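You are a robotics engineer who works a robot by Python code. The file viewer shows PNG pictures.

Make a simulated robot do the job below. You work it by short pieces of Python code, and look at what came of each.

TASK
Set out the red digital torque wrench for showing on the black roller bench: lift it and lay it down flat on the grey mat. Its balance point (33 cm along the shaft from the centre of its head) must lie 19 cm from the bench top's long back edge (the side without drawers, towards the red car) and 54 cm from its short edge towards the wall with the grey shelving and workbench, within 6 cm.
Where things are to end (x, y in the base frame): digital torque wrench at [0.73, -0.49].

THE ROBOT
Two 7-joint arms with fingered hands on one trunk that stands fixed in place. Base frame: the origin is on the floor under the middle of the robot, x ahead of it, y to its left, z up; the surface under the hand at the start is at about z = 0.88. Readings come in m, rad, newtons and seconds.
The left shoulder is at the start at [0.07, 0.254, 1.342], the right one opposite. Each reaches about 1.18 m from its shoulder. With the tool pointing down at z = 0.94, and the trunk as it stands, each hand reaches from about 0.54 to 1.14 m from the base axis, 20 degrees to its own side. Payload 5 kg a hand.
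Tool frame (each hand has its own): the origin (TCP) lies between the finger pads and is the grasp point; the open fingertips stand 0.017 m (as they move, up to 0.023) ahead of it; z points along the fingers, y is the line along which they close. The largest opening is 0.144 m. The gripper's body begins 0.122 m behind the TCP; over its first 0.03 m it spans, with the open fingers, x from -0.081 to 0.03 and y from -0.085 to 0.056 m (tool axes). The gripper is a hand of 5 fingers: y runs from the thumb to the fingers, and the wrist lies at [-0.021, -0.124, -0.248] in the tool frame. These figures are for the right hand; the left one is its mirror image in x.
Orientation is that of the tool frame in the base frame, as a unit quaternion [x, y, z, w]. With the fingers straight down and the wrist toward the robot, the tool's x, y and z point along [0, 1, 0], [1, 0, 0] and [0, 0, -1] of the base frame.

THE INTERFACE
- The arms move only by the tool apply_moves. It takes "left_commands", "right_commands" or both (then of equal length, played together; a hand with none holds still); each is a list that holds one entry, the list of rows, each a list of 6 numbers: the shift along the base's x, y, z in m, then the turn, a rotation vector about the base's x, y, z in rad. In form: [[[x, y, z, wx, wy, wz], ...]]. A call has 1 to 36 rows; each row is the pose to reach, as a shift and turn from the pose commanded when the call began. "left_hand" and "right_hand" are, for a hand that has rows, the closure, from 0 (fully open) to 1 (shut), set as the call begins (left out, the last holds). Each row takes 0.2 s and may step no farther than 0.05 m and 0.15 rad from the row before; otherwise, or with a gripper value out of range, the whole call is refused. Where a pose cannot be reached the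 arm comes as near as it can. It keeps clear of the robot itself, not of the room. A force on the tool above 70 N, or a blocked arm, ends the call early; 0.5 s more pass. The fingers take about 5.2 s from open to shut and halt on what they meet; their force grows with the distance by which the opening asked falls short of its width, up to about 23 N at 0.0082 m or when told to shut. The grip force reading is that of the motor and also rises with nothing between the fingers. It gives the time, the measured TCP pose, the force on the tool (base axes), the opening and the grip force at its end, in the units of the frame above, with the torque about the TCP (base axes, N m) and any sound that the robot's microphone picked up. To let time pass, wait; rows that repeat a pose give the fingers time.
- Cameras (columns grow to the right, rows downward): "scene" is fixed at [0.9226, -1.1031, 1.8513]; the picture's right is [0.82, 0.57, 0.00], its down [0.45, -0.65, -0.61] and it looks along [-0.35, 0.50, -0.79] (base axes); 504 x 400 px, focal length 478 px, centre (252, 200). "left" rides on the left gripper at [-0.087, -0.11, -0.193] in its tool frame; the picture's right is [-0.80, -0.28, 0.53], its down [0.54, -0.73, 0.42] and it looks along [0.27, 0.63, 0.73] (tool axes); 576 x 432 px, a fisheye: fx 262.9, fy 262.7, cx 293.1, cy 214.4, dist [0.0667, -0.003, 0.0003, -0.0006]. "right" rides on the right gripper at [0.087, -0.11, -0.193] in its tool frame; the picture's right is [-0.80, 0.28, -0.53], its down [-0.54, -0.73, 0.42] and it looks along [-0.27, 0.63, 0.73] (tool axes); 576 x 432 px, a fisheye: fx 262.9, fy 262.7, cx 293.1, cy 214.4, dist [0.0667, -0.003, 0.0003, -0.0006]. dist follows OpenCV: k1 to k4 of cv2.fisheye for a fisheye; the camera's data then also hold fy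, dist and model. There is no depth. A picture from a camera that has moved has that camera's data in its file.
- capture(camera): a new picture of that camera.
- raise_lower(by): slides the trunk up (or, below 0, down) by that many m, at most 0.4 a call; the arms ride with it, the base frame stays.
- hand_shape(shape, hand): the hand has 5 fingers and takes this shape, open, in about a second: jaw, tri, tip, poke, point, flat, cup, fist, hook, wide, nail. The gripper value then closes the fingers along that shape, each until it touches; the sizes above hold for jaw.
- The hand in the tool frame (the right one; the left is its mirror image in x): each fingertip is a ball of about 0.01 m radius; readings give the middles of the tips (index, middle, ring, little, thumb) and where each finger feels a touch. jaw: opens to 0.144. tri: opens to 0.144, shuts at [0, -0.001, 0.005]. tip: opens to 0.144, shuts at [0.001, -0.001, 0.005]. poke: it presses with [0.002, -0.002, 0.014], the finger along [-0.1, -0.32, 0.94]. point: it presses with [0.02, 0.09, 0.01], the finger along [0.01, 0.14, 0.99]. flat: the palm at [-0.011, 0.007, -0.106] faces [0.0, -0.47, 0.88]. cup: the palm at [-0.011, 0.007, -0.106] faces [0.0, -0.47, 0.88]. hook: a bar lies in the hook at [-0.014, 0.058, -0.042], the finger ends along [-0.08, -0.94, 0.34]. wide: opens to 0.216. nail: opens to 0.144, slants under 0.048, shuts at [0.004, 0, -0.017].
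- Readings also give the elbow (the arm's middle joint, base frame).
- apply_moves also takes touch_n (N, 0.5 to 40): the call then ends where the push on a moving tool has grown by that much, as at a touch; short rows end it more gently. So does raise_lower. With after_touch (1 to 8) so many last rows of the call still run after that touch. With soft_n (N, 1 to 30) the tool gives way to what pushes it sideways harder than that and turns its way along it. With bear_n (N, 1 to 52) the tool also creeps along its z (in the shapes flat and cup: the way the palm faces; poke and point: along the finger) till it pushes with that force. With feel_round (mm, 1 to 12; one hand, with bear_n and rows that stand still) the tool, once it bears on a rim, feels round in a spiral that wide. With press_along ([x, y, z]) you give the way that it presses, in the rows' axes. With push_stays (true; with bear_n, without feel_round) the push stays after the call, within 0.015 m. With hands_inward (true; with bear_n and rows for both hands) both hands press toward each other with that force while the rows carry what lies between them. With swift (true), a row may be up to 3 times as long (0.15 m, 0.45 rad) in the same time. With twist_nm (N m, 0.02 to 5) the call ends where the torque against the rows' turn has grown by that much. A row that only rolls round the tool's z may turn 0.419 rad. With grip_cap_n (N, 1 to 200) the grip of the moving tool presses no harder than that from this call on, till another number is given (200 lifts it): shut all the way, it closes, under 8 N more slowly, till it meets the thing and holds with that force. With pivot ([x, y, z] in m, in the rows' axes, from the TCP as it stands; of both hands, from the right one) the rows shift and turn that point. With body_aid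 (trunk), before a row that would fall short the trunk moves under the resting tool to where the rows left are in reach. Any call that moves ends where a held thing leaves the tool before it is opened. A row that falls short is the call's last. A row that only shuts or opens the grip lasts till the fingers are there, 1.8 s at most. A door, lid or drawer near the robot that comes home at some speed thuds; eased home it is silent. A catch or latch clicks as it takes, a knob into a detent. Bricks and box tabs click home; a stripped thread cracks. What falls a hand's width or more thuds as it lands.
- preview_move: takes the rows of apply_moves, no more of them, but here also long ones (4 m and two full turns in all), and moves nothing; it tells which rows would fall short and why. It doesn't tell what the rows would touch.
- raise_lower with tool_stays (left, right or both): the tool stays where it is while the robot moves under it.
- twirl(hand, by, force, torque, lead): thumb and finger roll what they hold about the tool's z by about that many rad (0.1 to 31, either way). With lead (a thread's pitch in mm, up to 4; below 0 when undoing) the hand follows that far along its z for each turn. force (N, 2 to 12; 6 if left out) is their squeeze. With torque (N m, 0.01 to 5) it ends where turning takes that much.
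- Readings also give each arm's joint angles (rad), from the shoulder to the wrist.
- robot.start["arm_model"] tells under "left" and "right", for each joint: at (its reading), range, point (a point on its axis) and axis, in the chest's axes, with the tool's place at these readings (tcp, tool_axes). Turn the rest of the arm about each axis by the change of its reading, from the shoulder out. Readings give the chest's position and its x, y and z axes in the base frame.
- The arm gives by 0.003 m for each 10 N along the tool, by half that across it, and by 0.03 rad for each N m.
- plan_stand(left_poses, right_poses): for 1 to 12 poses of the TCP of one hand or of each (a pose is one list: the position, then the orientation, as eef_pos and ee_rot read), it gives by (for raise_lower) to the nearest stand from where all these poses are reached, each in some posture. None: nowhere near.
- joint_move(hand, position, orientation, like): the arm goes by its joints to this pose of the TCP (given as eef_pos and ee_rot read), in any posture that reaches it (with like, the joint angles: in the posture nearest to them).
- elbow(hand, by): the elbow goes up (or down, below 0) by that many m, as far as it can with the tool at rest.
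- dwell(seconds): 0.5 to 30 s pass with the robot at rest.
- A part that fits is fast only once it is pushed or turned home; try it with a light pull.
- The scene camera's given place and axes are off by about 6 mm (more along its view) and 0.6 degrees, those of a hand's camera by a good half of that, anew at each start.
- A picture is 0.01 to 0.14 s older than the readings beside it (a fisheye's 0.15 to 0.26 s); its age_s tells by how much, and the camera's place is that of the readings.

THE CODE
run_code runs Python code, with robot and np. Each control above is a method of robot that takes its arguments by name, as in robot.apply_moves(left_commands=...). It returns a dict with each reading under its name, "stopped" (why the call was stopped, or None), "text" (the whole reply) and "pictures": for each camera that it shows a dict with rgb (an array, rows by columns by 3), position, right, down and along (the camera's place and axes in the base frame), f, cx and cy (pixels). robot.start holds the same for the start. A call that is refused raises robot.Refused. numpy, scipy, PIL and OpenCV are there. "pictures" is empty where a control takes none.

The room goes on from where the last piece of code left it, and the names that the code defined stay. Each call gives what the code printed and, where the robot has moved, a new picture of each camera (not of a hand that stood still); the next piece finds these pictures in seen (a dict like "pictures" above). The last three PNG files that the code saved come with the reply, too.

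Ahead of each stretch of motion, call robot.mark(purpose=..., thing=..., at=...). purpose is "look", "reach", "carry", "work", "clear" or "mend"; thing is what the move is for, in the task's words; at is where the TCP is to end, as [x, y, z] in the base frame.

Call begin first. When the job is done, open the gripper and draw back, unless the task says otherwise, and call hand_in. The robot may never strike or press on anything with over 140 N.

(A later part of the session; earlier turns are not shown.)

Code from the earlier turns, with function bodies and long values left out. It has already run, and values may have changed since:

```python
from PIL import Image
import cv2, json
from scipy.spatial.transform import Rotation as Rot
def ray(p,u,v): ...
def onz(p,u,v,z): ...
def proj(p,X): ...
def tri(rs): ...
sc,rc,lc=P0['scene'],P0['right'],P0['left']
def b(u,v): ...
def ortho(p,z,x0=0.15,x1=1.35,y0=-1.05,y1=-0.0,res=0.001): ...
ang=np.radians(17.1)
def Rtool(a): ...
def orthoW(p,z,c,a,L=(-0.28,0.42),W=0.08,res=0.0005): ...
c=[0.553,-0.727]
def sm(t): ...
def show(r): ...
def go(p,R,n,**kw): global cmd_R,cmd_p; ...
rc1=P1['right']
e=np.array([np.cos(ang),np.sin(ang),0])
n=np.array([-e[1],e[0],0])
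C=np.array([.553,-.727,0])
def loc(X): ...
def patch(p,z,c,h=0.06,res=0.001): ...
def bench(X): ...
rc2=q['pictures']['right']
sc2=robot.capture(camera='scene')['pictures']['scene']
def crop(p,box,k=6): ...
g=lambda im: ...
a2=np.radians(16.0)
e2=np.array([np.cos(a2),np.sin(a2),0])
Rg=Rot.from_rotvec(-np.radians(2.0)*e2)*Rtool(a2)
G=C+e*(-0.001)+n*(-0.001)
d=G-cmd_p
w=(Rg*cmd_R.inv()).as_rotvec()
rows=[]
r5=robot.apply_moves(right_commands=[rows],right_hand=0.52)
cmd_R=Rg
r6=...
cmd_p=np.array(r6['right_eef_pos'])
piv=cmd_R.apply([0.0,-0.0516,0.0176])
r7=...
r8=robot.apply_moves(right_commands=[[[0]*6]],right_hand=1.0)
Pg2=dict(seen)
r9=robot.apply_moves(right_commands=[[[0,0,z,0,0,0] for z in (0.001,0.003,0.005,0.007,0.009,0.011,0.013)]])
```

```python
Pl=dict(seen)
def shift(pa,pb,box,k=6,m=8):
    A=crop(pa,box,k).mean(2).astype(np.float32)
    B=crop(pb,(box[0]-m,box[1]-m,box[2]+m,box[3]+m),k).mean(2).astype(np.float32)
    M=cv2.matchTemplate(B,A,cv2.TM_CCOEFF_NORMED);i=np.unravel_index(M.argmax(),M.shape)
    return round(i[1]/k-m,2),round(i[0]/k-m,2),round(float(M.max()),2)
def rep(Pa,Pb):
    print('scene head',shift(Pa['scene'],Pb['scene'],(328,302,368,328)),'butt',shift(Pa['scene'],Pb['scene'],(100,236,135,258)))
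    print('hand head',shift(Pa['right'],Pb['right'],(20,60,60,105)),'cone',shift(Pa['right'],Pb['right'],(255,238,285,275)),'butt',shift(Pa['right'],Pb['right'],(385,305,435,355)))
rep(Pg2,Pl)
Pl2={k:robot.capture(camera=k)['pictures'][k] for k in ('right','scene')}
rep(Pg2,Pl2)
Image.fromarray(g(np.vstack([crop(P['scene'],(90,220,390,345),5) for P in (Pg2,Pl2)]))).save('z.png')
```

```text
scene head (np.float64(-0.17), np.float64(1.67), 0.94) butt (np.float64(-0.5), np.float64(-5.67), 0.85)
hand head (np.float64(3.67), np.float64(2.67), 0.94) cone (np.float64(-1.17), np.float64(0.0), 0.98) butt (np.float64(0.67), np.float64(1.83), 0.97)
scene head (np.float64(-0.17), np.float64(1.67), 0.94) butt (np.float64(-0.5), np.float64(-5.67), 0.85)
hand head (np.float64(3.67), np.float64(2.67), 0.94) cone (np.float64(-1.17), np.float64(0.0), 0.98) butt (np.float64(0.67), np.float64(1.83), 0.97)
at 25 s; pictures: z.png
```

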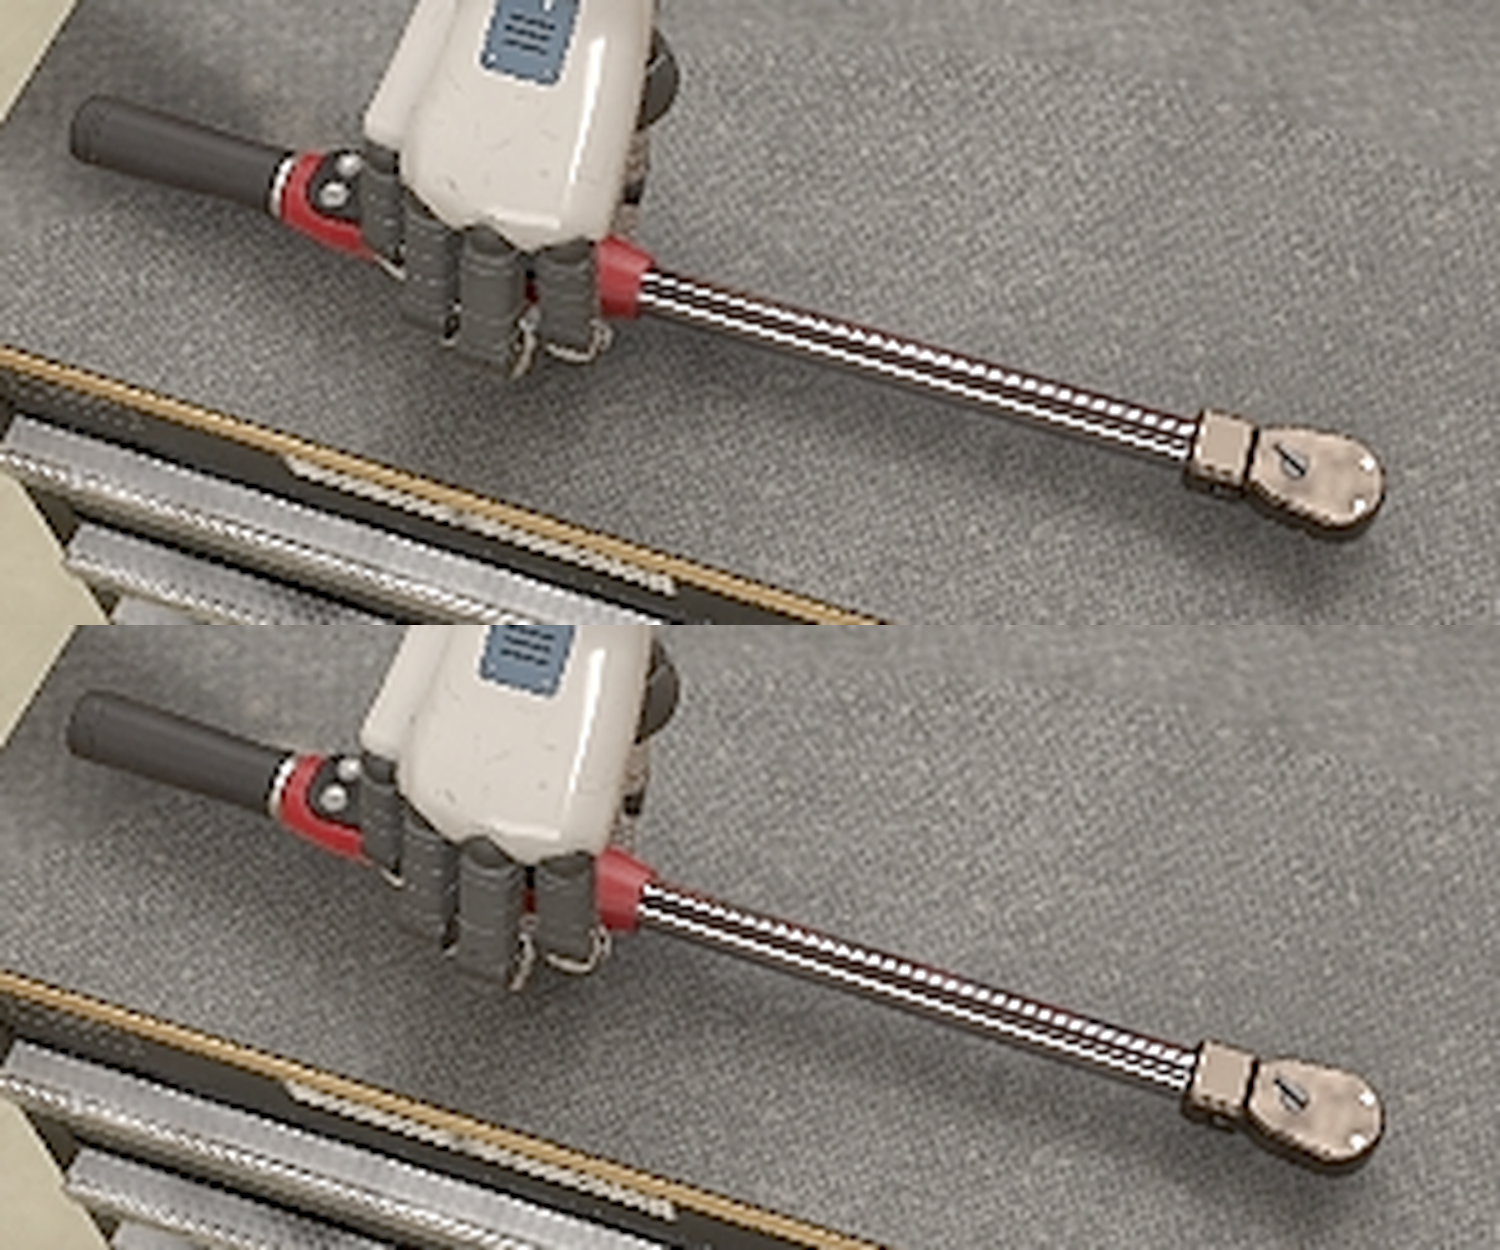

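```python
robot.mark(purpose='carry',thing='red digital torque wrench',at=[0.552,-0.729,0.919])
r10=robot.apply_moves(right_commands=[[[0,0,z,0,0,0] for z in (0.001,0.003,0.005,0.007,0.009,0.009,0.009)]])
show(r10)
Pl3={k:robot.capture(camera=k)['pictures'][k] for k in ('right','scene')}
rep(Pl2,Pl3)
Image.fromarray(g(np.vstack([crop(P['scene'],(90,220,390,345),5) for P in (Pl2,Pl3)]))).save('z.png')
```

```text
stopped None
time_s 27.1
right_eef_pos [0.5504, -0.7279, 0.9181]
right_ee_rot [0.99, 0.141, -0.004, -0.001]
right_ft_force [0.9, -0.4, -13.6]
right_mean force [0.2, 0.0, -14.1]
right_ft_torque [-0.05, 0.16, 0.07]
right_opening 0.0275
right_grip_force 23.1
right_shape jaw
right_fingertips [[0.0074, 0.0242, 0.0073], [-0.0151, 0.0276, 0.0059], [-0.0383, 0.028, -0.0007], [-0.059, 0.0243, -0.0156], [0.0011, -0.0273, 0.0043]]
right_touch [[0.0067, 0.0179, 0.003], [-0.0148, 0.0191, 0.0035], [-0.0392, 0.0195, -0.0007], [-0.0591, 0.018, -0.014], [-0.0009, -0.0188, 0.0035]]
right_joint angles [-0.161, 1.018, 0.232, 1.915, 0.415, -1.679, 1.358]
right_elbow [0.0665, -0.6538, 1.1025]
right joints allow a turn about the tool's z of [1.571, -4.189]
scene head (np.float64(-1.0), np.float64(2.17), 0.94) butt (np.float64(-1.67), np.float64(-5.0), 0.86)
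hand head (np.float64(5.33), np.float64(6.0), 0.89) cone (np.float64(-0.83), np.float64(-0.17), 0.93) butt (np.float64(2.67), np.float64(1.33), 0.9)
at 27 s; pictures: scene, right, z.png
```

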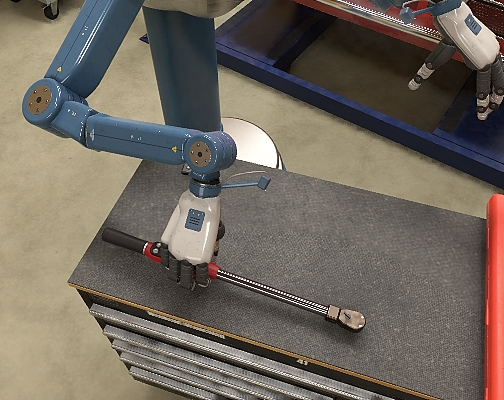

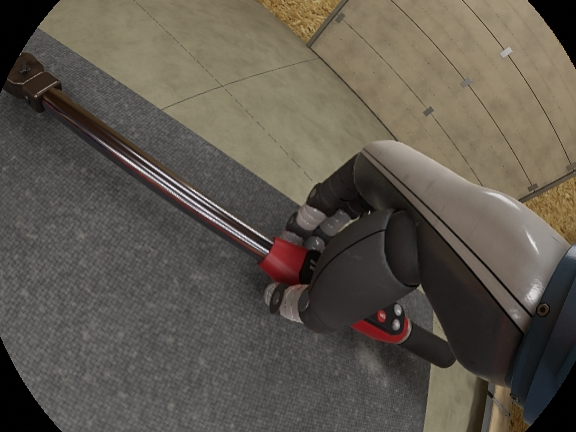

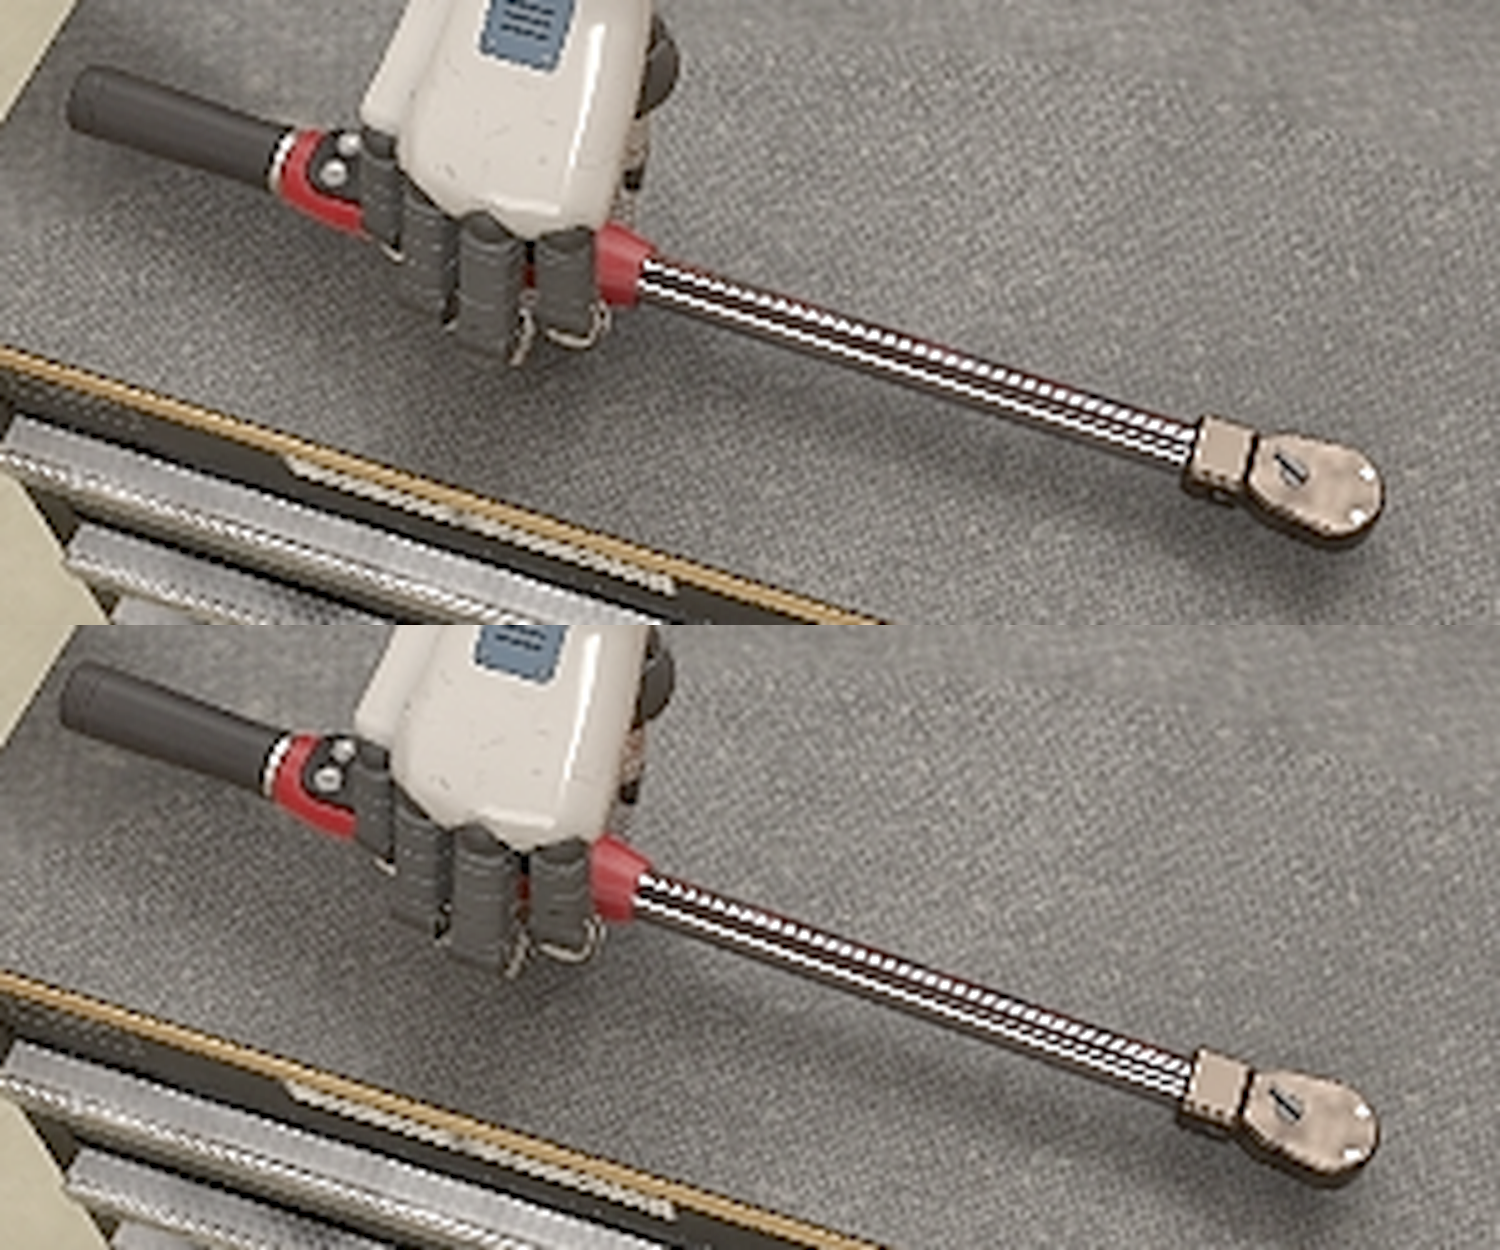

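```python
robot.mark(purpose='mend',thing='red digital torque wrench',at=[0.569,-0.725,0.899])
r11=robot.apply_moves(right_commands=[[[0,0,float(-0.0205*sm(i/7)),0,0,0] for i in range(1,8)]])
show(r11)
a3=np.radians(14.8);e3=np.array([np.cos(a3),np.sin(a3),0])
if abs(r11['right_ft_force'][2])<7:
    rows=[]
    for i in range(1,10):
        h=sm(max(0,(i-4)/5))
        rows.append([float(x) for x in np.r_[(e3*0.018*h)[:2],0.001*np.sin(np.pi*h),0,0,np.radians(-1.0)*h]])
    r12=robot.apply_moves(right_commands=[rows],right_hand=0.63)
    show(r12)
    rc3=robot.capture(camera='right')['pictures']['right']
    Image.fromarray(np.vstack([orthoW(Pg2['right'],0.92,c,ang),orthoW(rc3,0.92,c,ang)])).save('w.png')
    print(loc(np.array(r8['right_eef_pos'])),loc(np.array(r12['right_eef_pos'])))
```

```text
stopped None
time_s 29.0
right_eef_pos [0.552, -0.7298, 0.8975]
right_ee_rot [0.99, 0.14, 0.0, -0.002]
right_ft_force [-0.4, -0.8, -13.6]
right_ft_torque [-0.02, -0.08, -0.07]
right_opening 0.0288
right_grip_force 23.0
right_shape jaw
right_fingertips [[0.0096, 0.0234, 0.0065], [-0.0151, 0.0276, 0.0059], [-0.0383, 0.028, -0.0007], [-0.0592, 0.024, -0.0175], [0.0001, -0.0269, 0.0034]]
right_touch [[0.0087, 0.0167, 0.0035], [-0.0149, 0.0207, 0.0026], [-0.0398, 0.0205, -0.0001], [-0.0586, 0.0162, -0.0136], [-0.0019, -0.019, 0.003]]
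right_joint angles [-0.164, 0.997, 0.211, 1.894, 0.389, -1.646, 1.367]
right_elbow [0.0624, -0.6531, 1.0912]
right joints allow a turn about the tool's z of [1.571, -4.189]
at 29 s; pictures: scene, right
```

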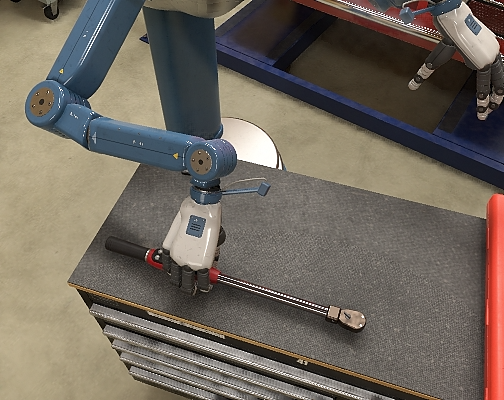

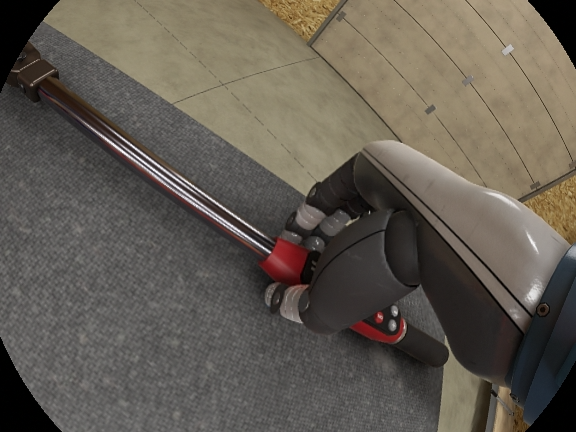

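```python
rep(Pg2,seen)
rows=[]
for i in range(1,11):
    h=sm(max(0,(i-5)/5))
    rows.append([float(x) for x in np.r_[(e3*0.018*h)[:2],0.0,0,0,np.radians(-1.0)*h]])
r12=robot.apply_moves(right_commands=[rows],right_hand=0.63)
show(r12)
rc3=robot.capture(camera='right')['pictures']['right']
Image.fromarray(np.vstack([orthoW(Pg2['right'],0.92,c,ang),orthoW(rc3,0.92,c,ang),orthoW(rc3,0.90,c,ang)])).save('w.png')
print(loc(np.array(r8['right_eef_pos'])),loc(np.array(r12['right_eef_pos'])))
```

```text
scene head (np.float64(-1.0), np.float64(3.83), 0.94) butt (np.float64(1.17), np.float64(-2.33), 0.91)
hand head (np.float64(5.17), np.float64(-3.0), 0.94) cone (np.float64(-0.17), np.float64(-0.17), 0.98) butt (np.float64(-0.83), np.float64(3.5), 0.97)
stopped None
time_s 32.3
right_eef_pos [0.5688, -0.7243, 0.8993]
right_ee_rot [0.991, 0.133, -0.003, -0.002]
right_ft_force [-0.1, 0.5, -0.7]
right_ft_torque [0.01, 0.02, -0.01]
right_opening 0.0554
right_grip_force 0.0
right_shape jaw
right_fingertips [[0.0074, 0.0369, 0.0053], [-0.0151, 0.0376, 0.0053], [-0.0394, 0.0368, 0.0011], [-0.0591, 0.0397, -0.0188], [-0.0002, -0.038, 0.0036]]
right_joint angles [-0.08, 0.998, 0.138, 1.859, 0.384, -1.667, 1.382]
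right_elbow [0.0866, -0.6502, 1.0908]
right joints allow a turn about the tool's z of [0.524, -4.189]
[-0.0015 -0.0021  0.8995] [ 0.0159 -0.0021  0.8993]
at 32 s; pictures: scene, right, w.png
```

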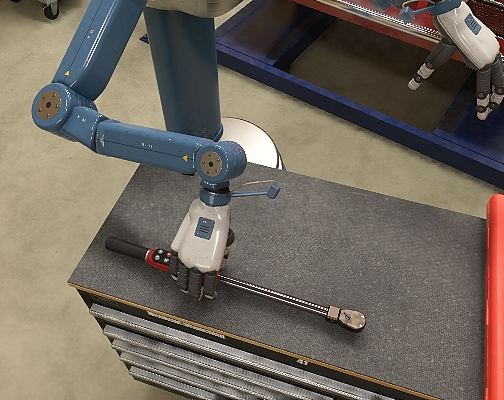

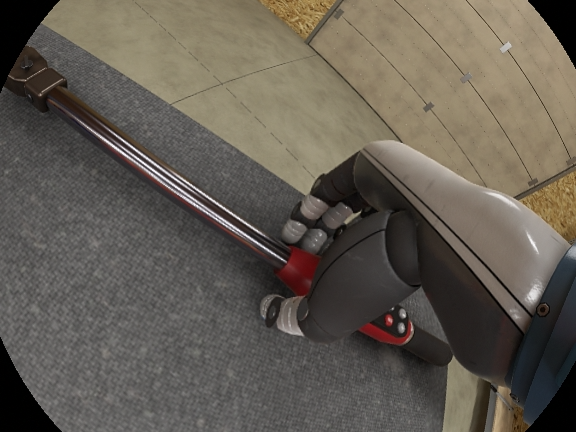

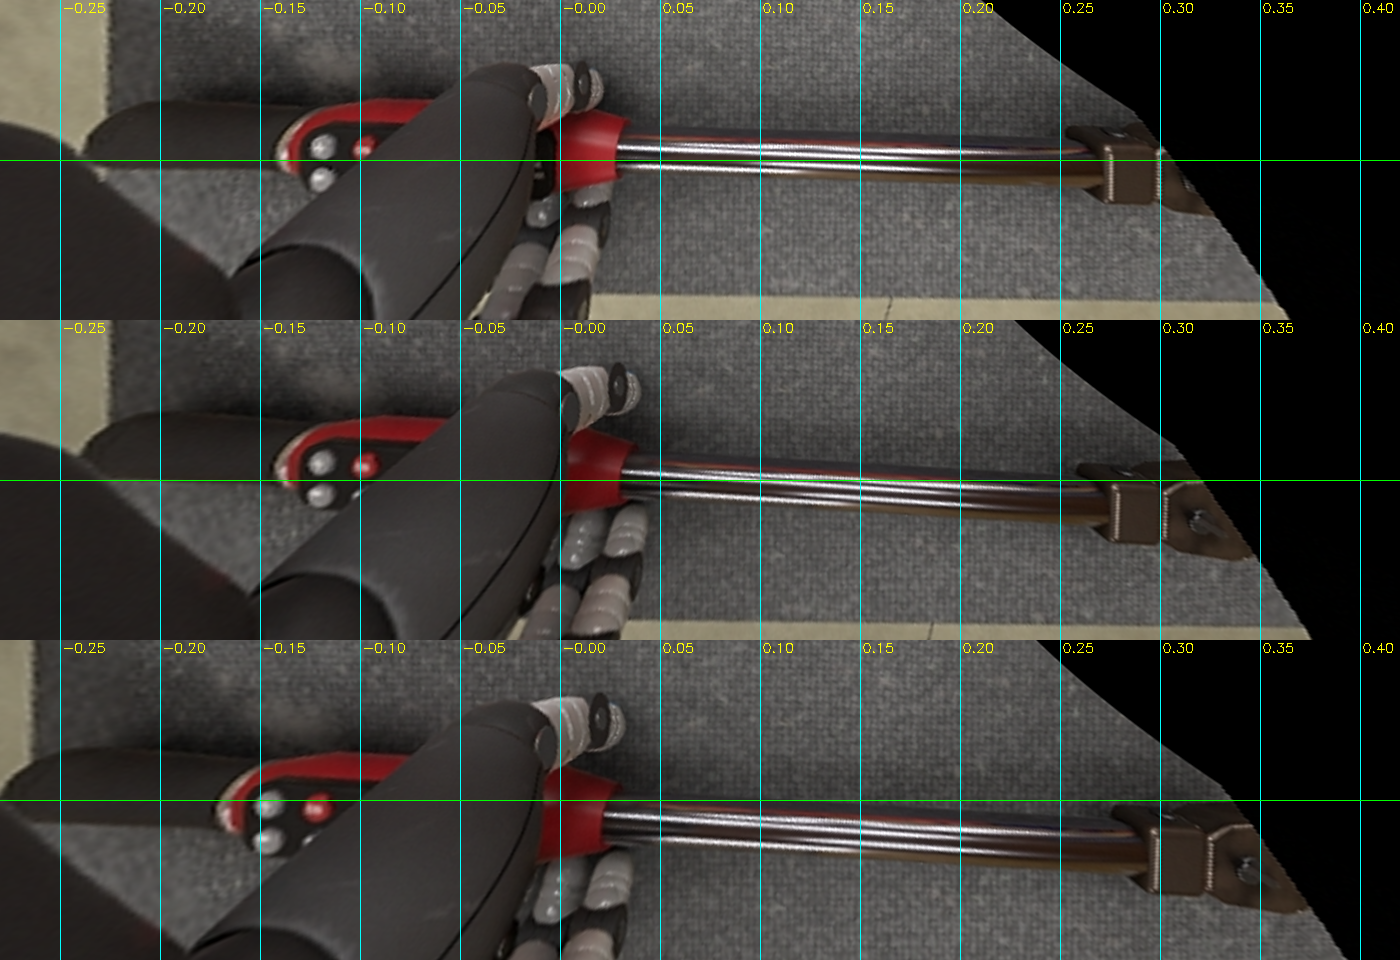

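```python
r13=robot.apply_moves(right_commands=[[[0,0,float(-0.001*min(1,i/3)),0,0,0] for i in range(1,11)]],right_hand=1.0)
show(r13)
Pg3={k:robot.capture(camera=k)['pictures'][k] for k in ('right','scene')}
if r13['right_grip_force']>20:
    robot.mark(purpose='carry',thing='red digital torque wrench',at=[0.569,-0.724,0.917])
    r14=robot.apply_moves(right_commands=[[[0,0,z,0,0,0] for z in (0.001,0.003,0.005,0.007,0.0095,0.012,0.0145,0.017,0.019,0.0205,0.021)]])
    show(r14)
    Pl4={k:robot.capture(camera=k)['pictures'][k] for k in ('right','scene')}
    rep(Pg3,Pl4)
    Image.fromarray(g(np.vstack([crop(P['scene'],(90,220,390,345),5) for P in (Pg3,Pl4)]))).save('z.png')
```

```text
stopped None
time_s 36.1
right_eef_pos [0.5699, -0.723, 0.8972]
right_ee_rot [0.991, 0.137, -0.003, -0.002]
right_ft_force [3.6, -1.9, 0.0]
right_mean force [2.22, -1.14, -0.18]
right_ft_torque [-0.08, 0.04, 0.21]
right_opening 0.0255
right_grip_force 22.9
right_shape jaw
right_fingertips [[0.0077, 0.0214, 0.0045], [-0.0166, 0.0269, 0.0062], [-0.0385, 0.0299, 0.0001], [-0.0607, 0.0265, -0.0168], [0.0018, -0.0199, 0.0036]]
right_touch [[0.0093, 0.0164, 0.0046], [-0.0173, 0.0211, 0.0029], [-0.0389, 0.0215, -0.0005], [-0.0598, 0.0195, -0.0143], [-0.0011, -0.0141, 0.0015]]
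right_joint angles [-0.086, 0.998, 0.138, 1.861, 0.38, -1.656, 1.379]
right_elbow [0.0838, -0.6498, 1.0921]
right joints allow a turn about the tool's z of [0.524, -4.189]
stopped None
time_s 38.6
right_eef_pos [0.5698, -0.7242, 0.9193]
right_ee_rot [0.991, 0.13, -0.001, -0.002]
right_ft_force [-0.2, -0.8, -14.8]
right_ft_torque [0.02, 0.02, -0.01]
right_opening 0.0252
right_grip_force 23.1
right_shape jaw
right_fingertips [[0.0077, 0.0214, 0.0045], [-0.0166, 0.0269, 0.0062], [-0.0393, 0.0296, -0.0005], [-0.0601, 0.0237, -0.0167], [0.0008, -0.0212, 0.004]]
right_touch [[0.0064, 0.0155, 0.002], [-0.0166, 0.0202, 0.0016], [-0.0393, 0.0205, -0.0008], [-0.0596, 0.0167, -0.0147], [-0.0021, -0.0137, -0.0003]]
right_joint angles [-0.072, 1.011, 0.159, 1.88, 0.396, -1.702, 1.375]
right_elbow [0.0869, -0.653, 1.0973]
right joints allow a turn about the tool's z of [1.571, -4.189]
scene head (np.float64(-0.83), np.float64(1.67), 0.82) butt (np.float64(0.17), np.float64(-8.0), 0.78)
hand head (np.float64(8.0), np.float64(-6.0), 0.6) cone (np.float64(2.0), np.float64(0.0), 0.92) butt (np.float64(-1.17), np.float64(4.17), 0.95)
at 39 s; pictures: scene, right, z.png
```

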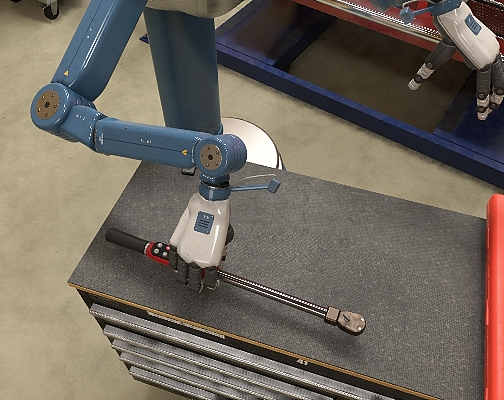

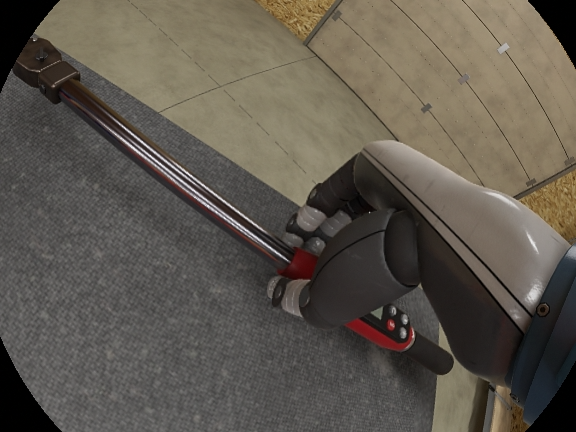

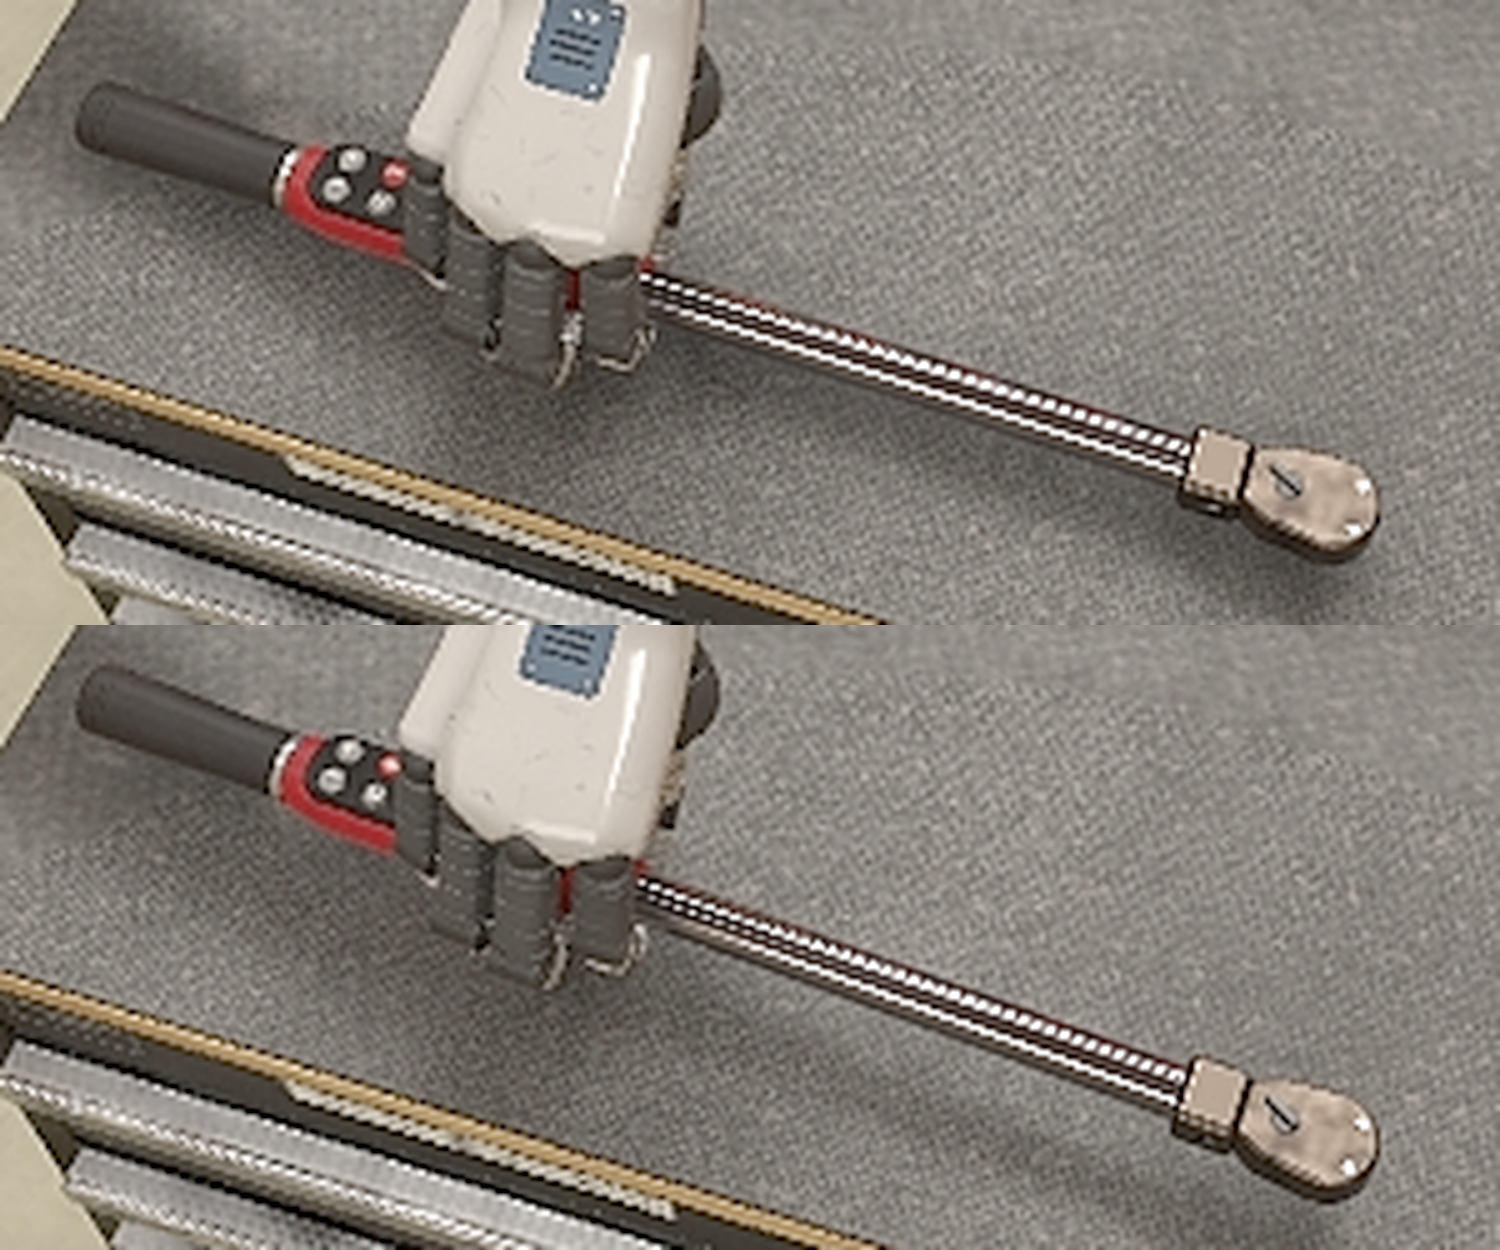

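```python
Pn={k:robot.capture(camera=k)['pictures'][k] for k in ('right','scene')}
print(shift(Pl4['right'],Pn['right'],(25,45,80,100)),shift(Pl4['right'],Pn['right'],(380,305,440,360)))
def redbtn(p,box):
    im=p['rgb'][box[1]:box[3],box[0]:box[2]].astype(float);m=(im[...,0]-im[...,1]>45)&(im[...,0]>120)
    v,u=np.nonzero(m);return u.mean()+box[0],v.mean()+box[1]
bt=tri([ray(Pn['right'],*redbtn(Pn['right'],(386,319,397,331))),ray(Pn['scene'],90+(389+.5)/5-.5,220+(766-625+.5)/5-.5)])
hd=tri([ray(Pn['right'],41,56),ray(Pn['scene'],90+(1288+.5)/5-.5,220+(1120-625+.5)/5-.5)])
bt0=tri([ray(rc2,190+749/5-.5,200+(1524-900)/5-.5),ray(sc2,168.2,254.8)])
hd0=tri([ray(rc1,*b(86,364)),ray(sc,*b(1059,937))])
print(bt,hd,bt0,hd0)
v=hd[0]-bt[0];print('yaw',np.degrees(np.arctan2(v[1],v[0])+0.008/0.41),'dz',v[2],'rest dz',hd0[0][2]-bt0[0][2])
cur=np.array(r14['right_eef_pos']);T=np.array([0.733,-0.489,0.922])
N=30;rows=[]
for i in range(1,N+1):
    t=i/N;h=sm(np.clip((t-0.08)/0.84,0,1))
    z=0.045*sm(min(1,t/0.35))-(0.045-(T[2]-cur[2]))*sm(max(0,(t-0.65)/0.35))
    rows.append([float(x) for x in np.r_[(T-cur)[:2]*h,z,0,0,np.radians(5)*h]])
print(robot.preview_move(right_commands=[rows])['text'])
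```

```text
(np.float64(0.0), np.float64(0.0), 1.0) (np.float64(0.0), np.float64(0.0), 1.0)
(array([ 0.4507, -0.744 ,  0.9418]), [0.0049, 0.0049]) (array([ 0.856 , -0.6661,  0.9489]), [0.0016, 0.0016]) (array([ 0.4552, -0.7492,  0.9249]), [0.0046, 0.0046]) (array([ 0.8567, -0.6376,  0.9282]), [0.0007, 0.0007])
yaw 11.999807217493904 dz 0.0071177076743379475 rest dz 0.0033090556045243247
every row is in reach
right fingertips at the last pose, as now bent (base frame): [[0.747, -0.507, 0.916], [0.726, -0.52, 0.915], [0.705, -0.53, 0.922], [0.684, -0.533, 0.939], [0.726, -0.469, 0.918]]
at 39 s; pictures: scene
```

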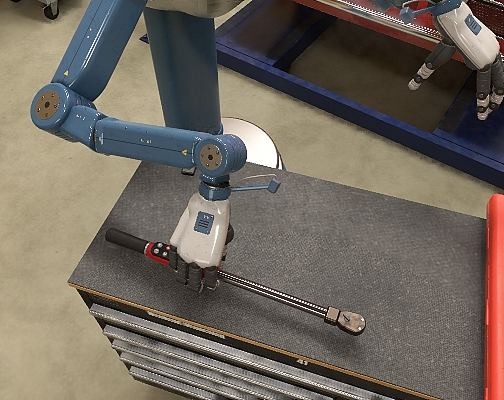

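```python
N=30;rows=[]
for i in range(1,N+1):
    t=i/N;h=sm(np.clip((t-0.08)/0.84,0,1))
    z=0.042*sm(min(1,t/0.35))-(0.042-(T[2]-cur[2]))*sm(max(0,(t-0.65)/0.35))
    rows.append([float(x) for x in np.r_[(T-cur)[:2]*h,z,0,0,np.radians(4.5)*h]])
robot.mark(purpose='carry',thing='red digital torque wrench',at=[0.733,-0.489,0.898])
r15=robot.apply_moves(right_commands=[rows])
show(r15)
```

```text
stopped None
time_s 44.9
right_eef_pos [0.7331, -0.4885, 0.9222]
right_ee_rot [0.986, 0.169, 0.001, 0.0]
right_ft_force [0.9, 0.6, -13.3]
right_ft_torque [0.06, -0.06, 0.04]
right_opening 0.0239
right_grip_force 22.6
right_shape jaw
right_fingertips [[0.008, 0.0202, 0.0049], [-0.0146, 0.0259, 0.0053], [-0.04, 0.026, -0.0003], [-0.0599, 0.0212, -0.0176], [0.0008, -0.0189, 0.0034]]
right_touch [[0.008, 0.0148, 0.0007], [-0.0165, 0.0177, 0.0034], [-0.0393, 0.0191, -0.001], [-0.0593, 0.0124, -0.0178], [-0.0022, -0.0124, 0.0]]
right_joint angles [0.531, 0.688, -0.414, 1.765, 0.159, -1.943, 1.445]
right_elbow [0.2855, -0.5403, 1.0367]
right joints allow a turn about the tool's z of [0.175, -4.538]
at 45 s; pictures: scene, right
```

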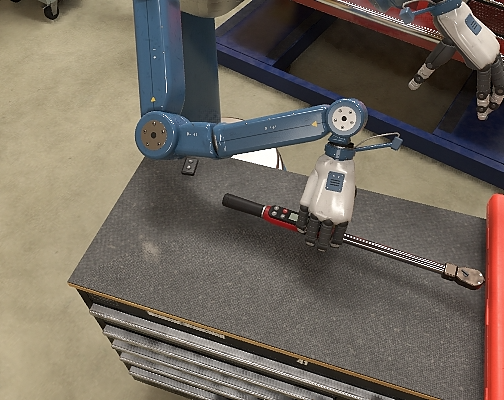

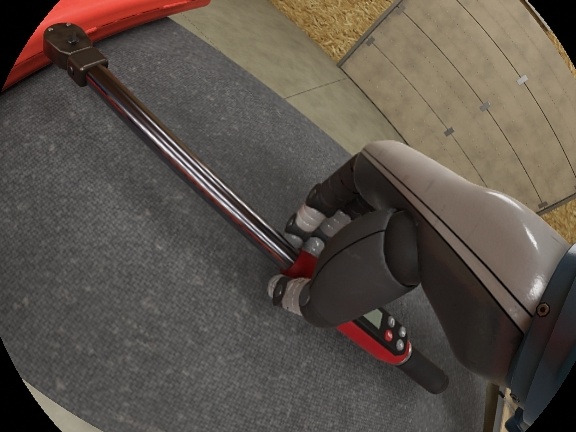

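```python
Pc={k:robot.capture(camera=k)['pictures'][k] for k in ('right','scene','left')}
bt=tri([ray(Pc['right'],*redbtn(Pc['right'],(383,329,394,341))),ray(Pc['scene'],*redbtn(Pc['scene'],(282,207,290,214)))])
hd=tri([ray(Pc['right'],71,41),ray(Pc['scene'],466,274.5)])
print(bt,hd,bench(hd[0]))
v=hd[0]-bt[0];print('yaw',np.degrees(np.arctan2(v[1],v[0])+0.008/0.41))
Image.fromarray(g(np.hstack([crop(Pc['scene'],(384,200,504,350),5),crop(Pc['left'],(290,90,540,340),3)]))).save('z.png')
```

```text
(array([ 0.61  , -0.5076,  0.9399]), [0.0044, 0.0044]) (array([ 1.0188, -0.4374,  0.9555]), [0.0027, 0.0027]) (np.float64(0.8275), np.float64(0.2201))
yaw 10.853617541886344
at 45 s; pictures: z.png
```

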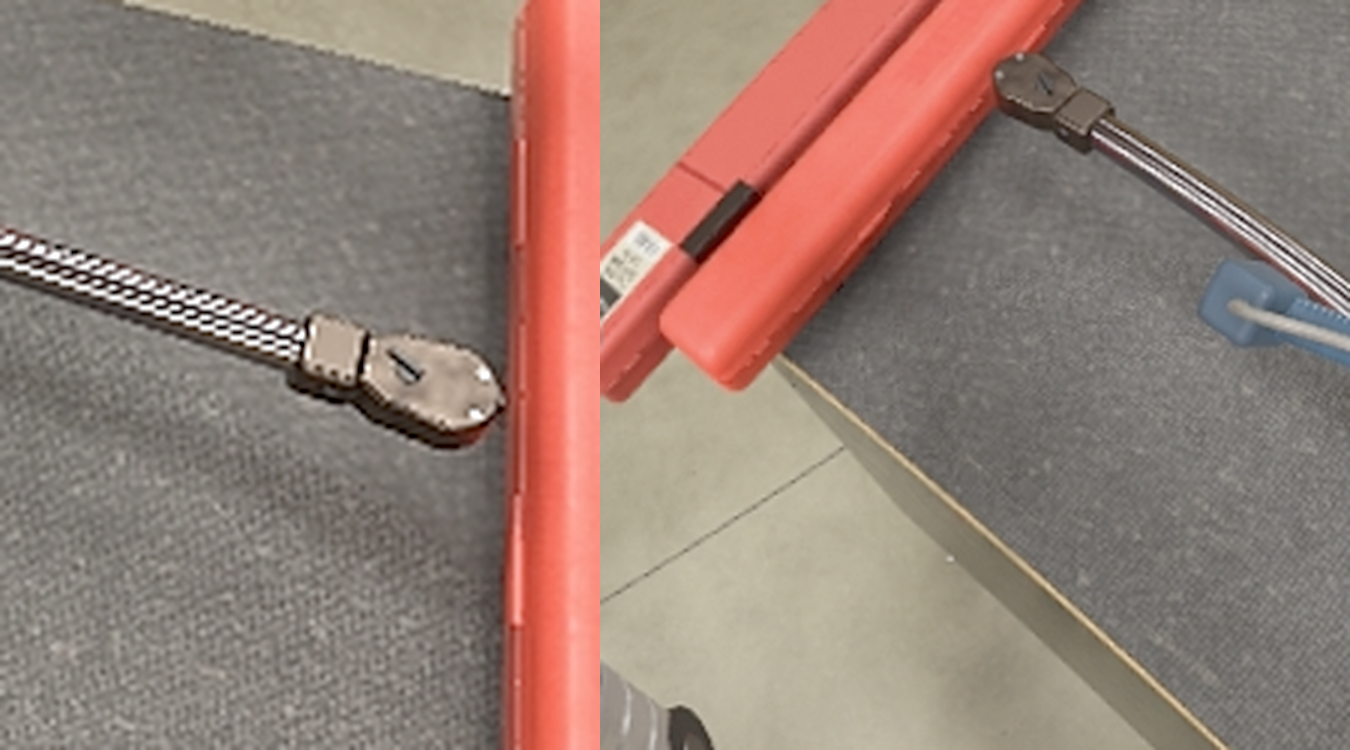

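```python
zs=[0.002,0.006,0.010,0.014,0.017,0.0195,0.0215,0.023,0.024,0.025,0.026,0.027,0.028,0.029,0.030]
r16=robot.apply_moves(right_commands=[[[0,0,-z,0,0,0] for z in zs]],touch_n=10)
show(r16)
```

```text
stopped stopped in row 15 (right hand): the force on the tool changed by as much as was asked; the commanded pose now lies on the row's line, as far along as the tool got
time_s 48.4
right_eef_pos [0.7302, -0.4897, 0.8969]
right_ee_rot [0.986, 0.168, -0.001, 0.0]
right_ft_force [-1.1, -2.4, -9.7]
right_ft_torque [-0.01, 0.05, -0.07]
right_opening 0.0232
right_grip_force 23.0
right_shape jaw
right_fingertips [[0.009, 0.0202, 0.0057], [-0.0146, 0.0259, 0.0053], [-0.0387, 0.0264, 0.0001], [-0.0599, 0.0212, -0.0176], [0.0002, -0.0191, 0.0037]]
right_touch [[0.0097, 0.0143, 0.0007], [-0.0158, 0.0179, 0.0018], [-0.0386, 0.0193, -0.0011], [-0.0591, 0.0129, -0.015], [-0.003, -0.0122, -0.0003]]
right_joint angles [0.506, 0.677, -0.421, 1.74, 0.141, -1.909, 1.456]
right_elbow [0.2794, -0.5384, 1.0291]
right joints allow a turn about the tool's z of [0.175, -4.538]
at 48 s; pictures: scene, right
```

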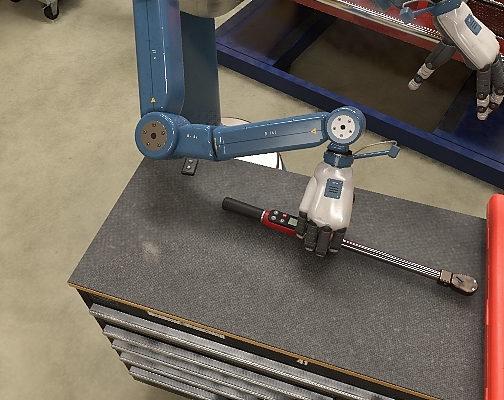

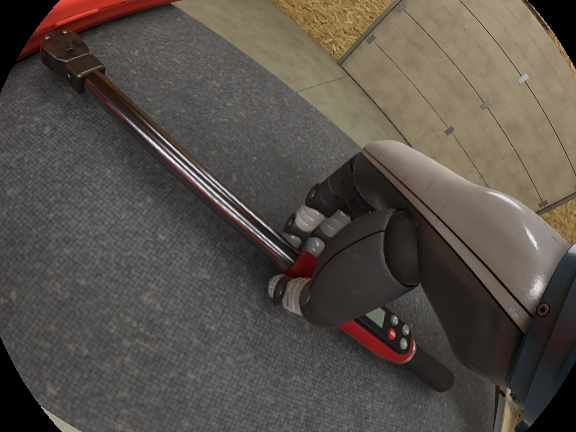

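```python
robot.mark(purpose='clear',thing='red digital torque wrench',at=[0.73,-0.49,1.04])
r17=robot.apply_moves(right_commands=[[[0]*6]],right_hand=0.45)
show(r17)
rows=[[0,0,float(0.14*sm(i/10)),0,0,0] for i in range(1,11)]
pv=robot.preview_move(right_commands=[rows]);print(pv['text'])
if r17['right_opening']>0.058 and r17['right_ft_force'][2]>-3 and 'every row is in reach' in pv['text']:
    r18=robot.apply_moves(right_commands=[rows])
    show(r18)
```

```text
stopped None
time_s 50.9
right_eef_pos [0.7313, -0.4876, 0.8982]
right_ee_rot [0.986, 0.169, 0.0, 0.001]
right_ft_force [-0.4, 0.8, -1.3]
right_mean force [-0.01, -0.21, -2.0]
right_ft_torque [-0.02, -0.02, 0.01]
right_opening 0.0789
right_grip_force 0.0
right_shape jaw
right_fingertips [[0.0082, 0.0486, 0.006], [-0.0162, 0.0502, 0.0064], [-0.0391, 0.0508, 0.0006], [-0.0602, 0.0531, -0.0188], [0.0001, -0.0507, 0.0045]]
right_joint angles [0.506, 0.677, -0.419, 1.74, 0.141, -1.906, 1.454]
right_elbow [0.2794, -0.5384, 1.0291]
right joints allow a turn about the tool's z of [0.175, -4.538]
every row is in reach
right fingertips at the last pose, as now bent (base frame): [[0.757, -0.533, 1.031], [0.734, -0.542, 1.031], [0.712, -0.551, 1.037], [0.693, -0.56, 1.055], [0.715, -0.441, 1.033]]
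stopped None
time_s 53.4
right_eef_pos [0.7316, -0.4901, 1.0385]
right_ee_rot [0.986, 0.169, 0.0, 0.001]
right_ft_force [-0.1, -0.3, -0.1]
right_ft_torque [0.02, 0.0, 0.03]
right_opening 0.079
right_grip_force 0.0
right_shape jaw
right_fingertips [[0.0082, 0.0486, 0.006], [-0.0156, 0.0501, 0.0062], [-0.0391, 0.0508, 0.0006], [-0.0602, 0.0531, -0.0188], [0.0001, -0.0507, 0.0045]]
right_joint angles [0.881, 0.92, -0.754, 1.824, 0.541, -2.021, 1.649]
right_elbow [0.3211, -0.6135, 1.1708]
right joints allow a turn about the tool's z of [1.222, -4.538]
at 53 s; pictures: scene, right
```

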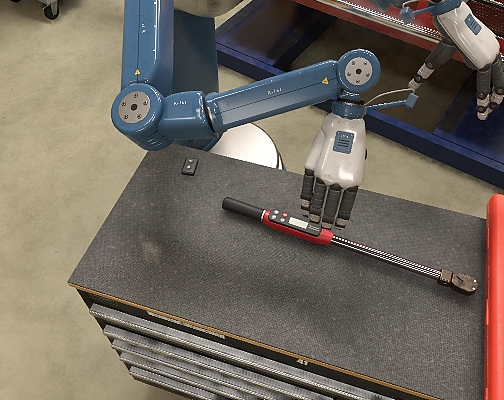

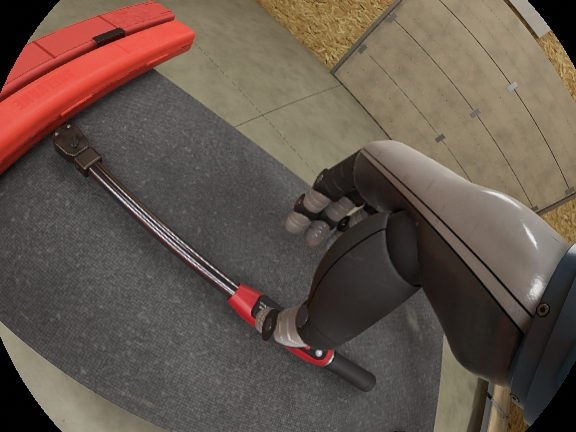

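```python
Pf={k:robot.capture(camera=k)['pictures'][k] for k in ('right','scene','left')}
hc=onz(Pf['right'],68,137,0.926);bu=onz(Pf['right'],368,382,0.90)
u=(hc-bu)[:2];u/=np.linalg.norm(u);bp=hc[:2]-0.33*u
print('head',hc,'yaw',np.degrees(np.arctan2(u[1],u[0])),'balance',bp,'bench',bench(bp),'err',np.linalg.norm(bp-[.73,-.49]))
print('remote',onz(rc,25,320,0.893),onz(Pf['scene'],190,165,0.893),'case shift px',shift(lc,Pf['left'],(440,20,500,60)))
Image.fromarray(ortho(Pf['right'],0.91)).save('o_right.png')
```

```text
head [ 1.0329 -0.4318  0.926 ] yaw 11.038571805178565 balance [ 0.7091 -0.495 ] bench (np.float64(0.5141), np.float64(0.1883)) err 0.02154068571989041
remote [ 0.3125 -0.4928  0.893 ] [ 0.2988 -0.4883  0.893 ] case shift px (np.float64(-0.33), np.float64(-0.67), 0.98)
at 53 s; pictures: o_right.png
```

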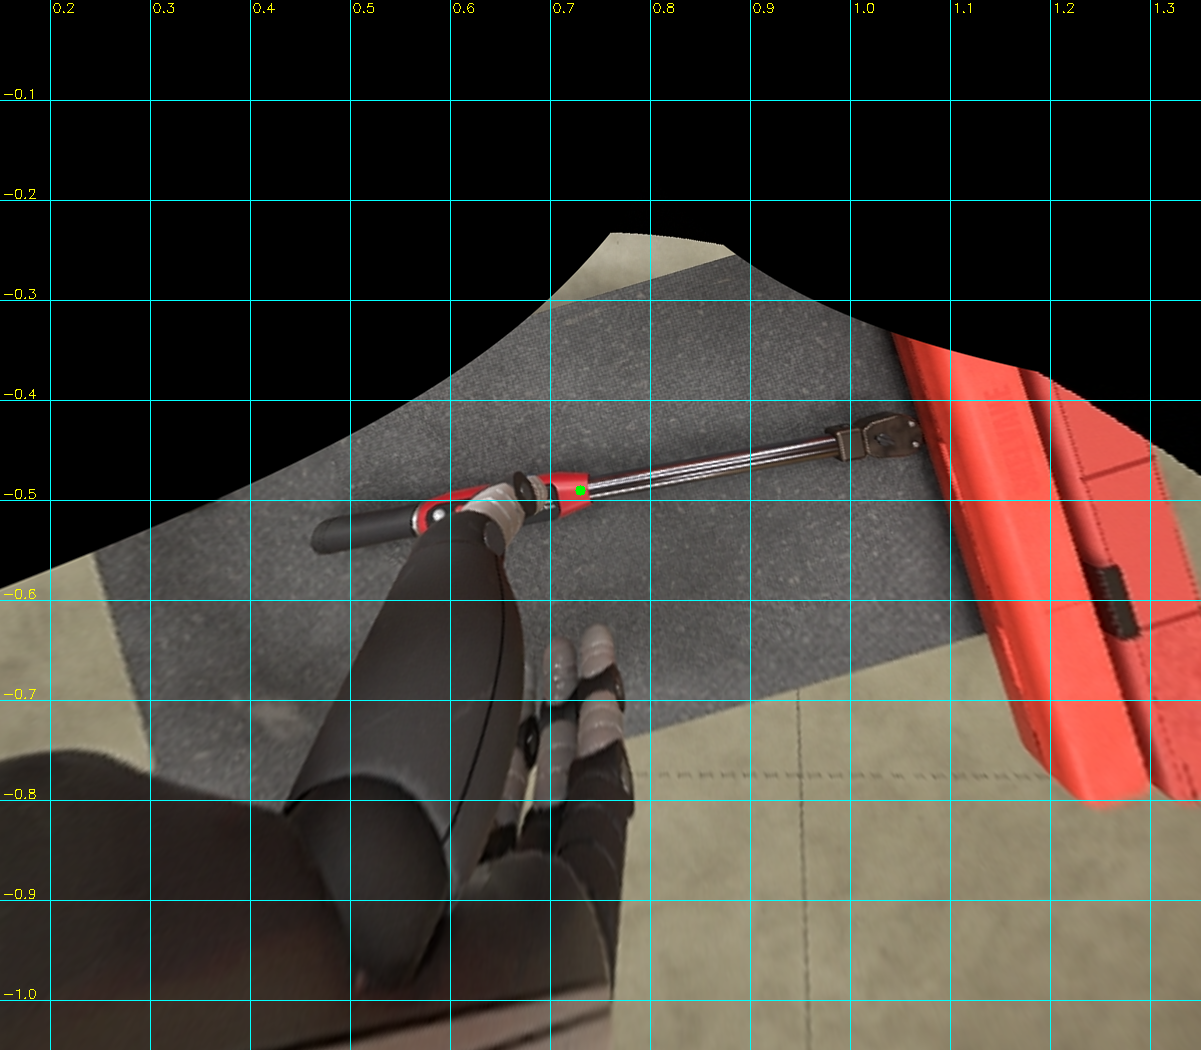

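Request:
hand_in()

```text
Handed in.
```

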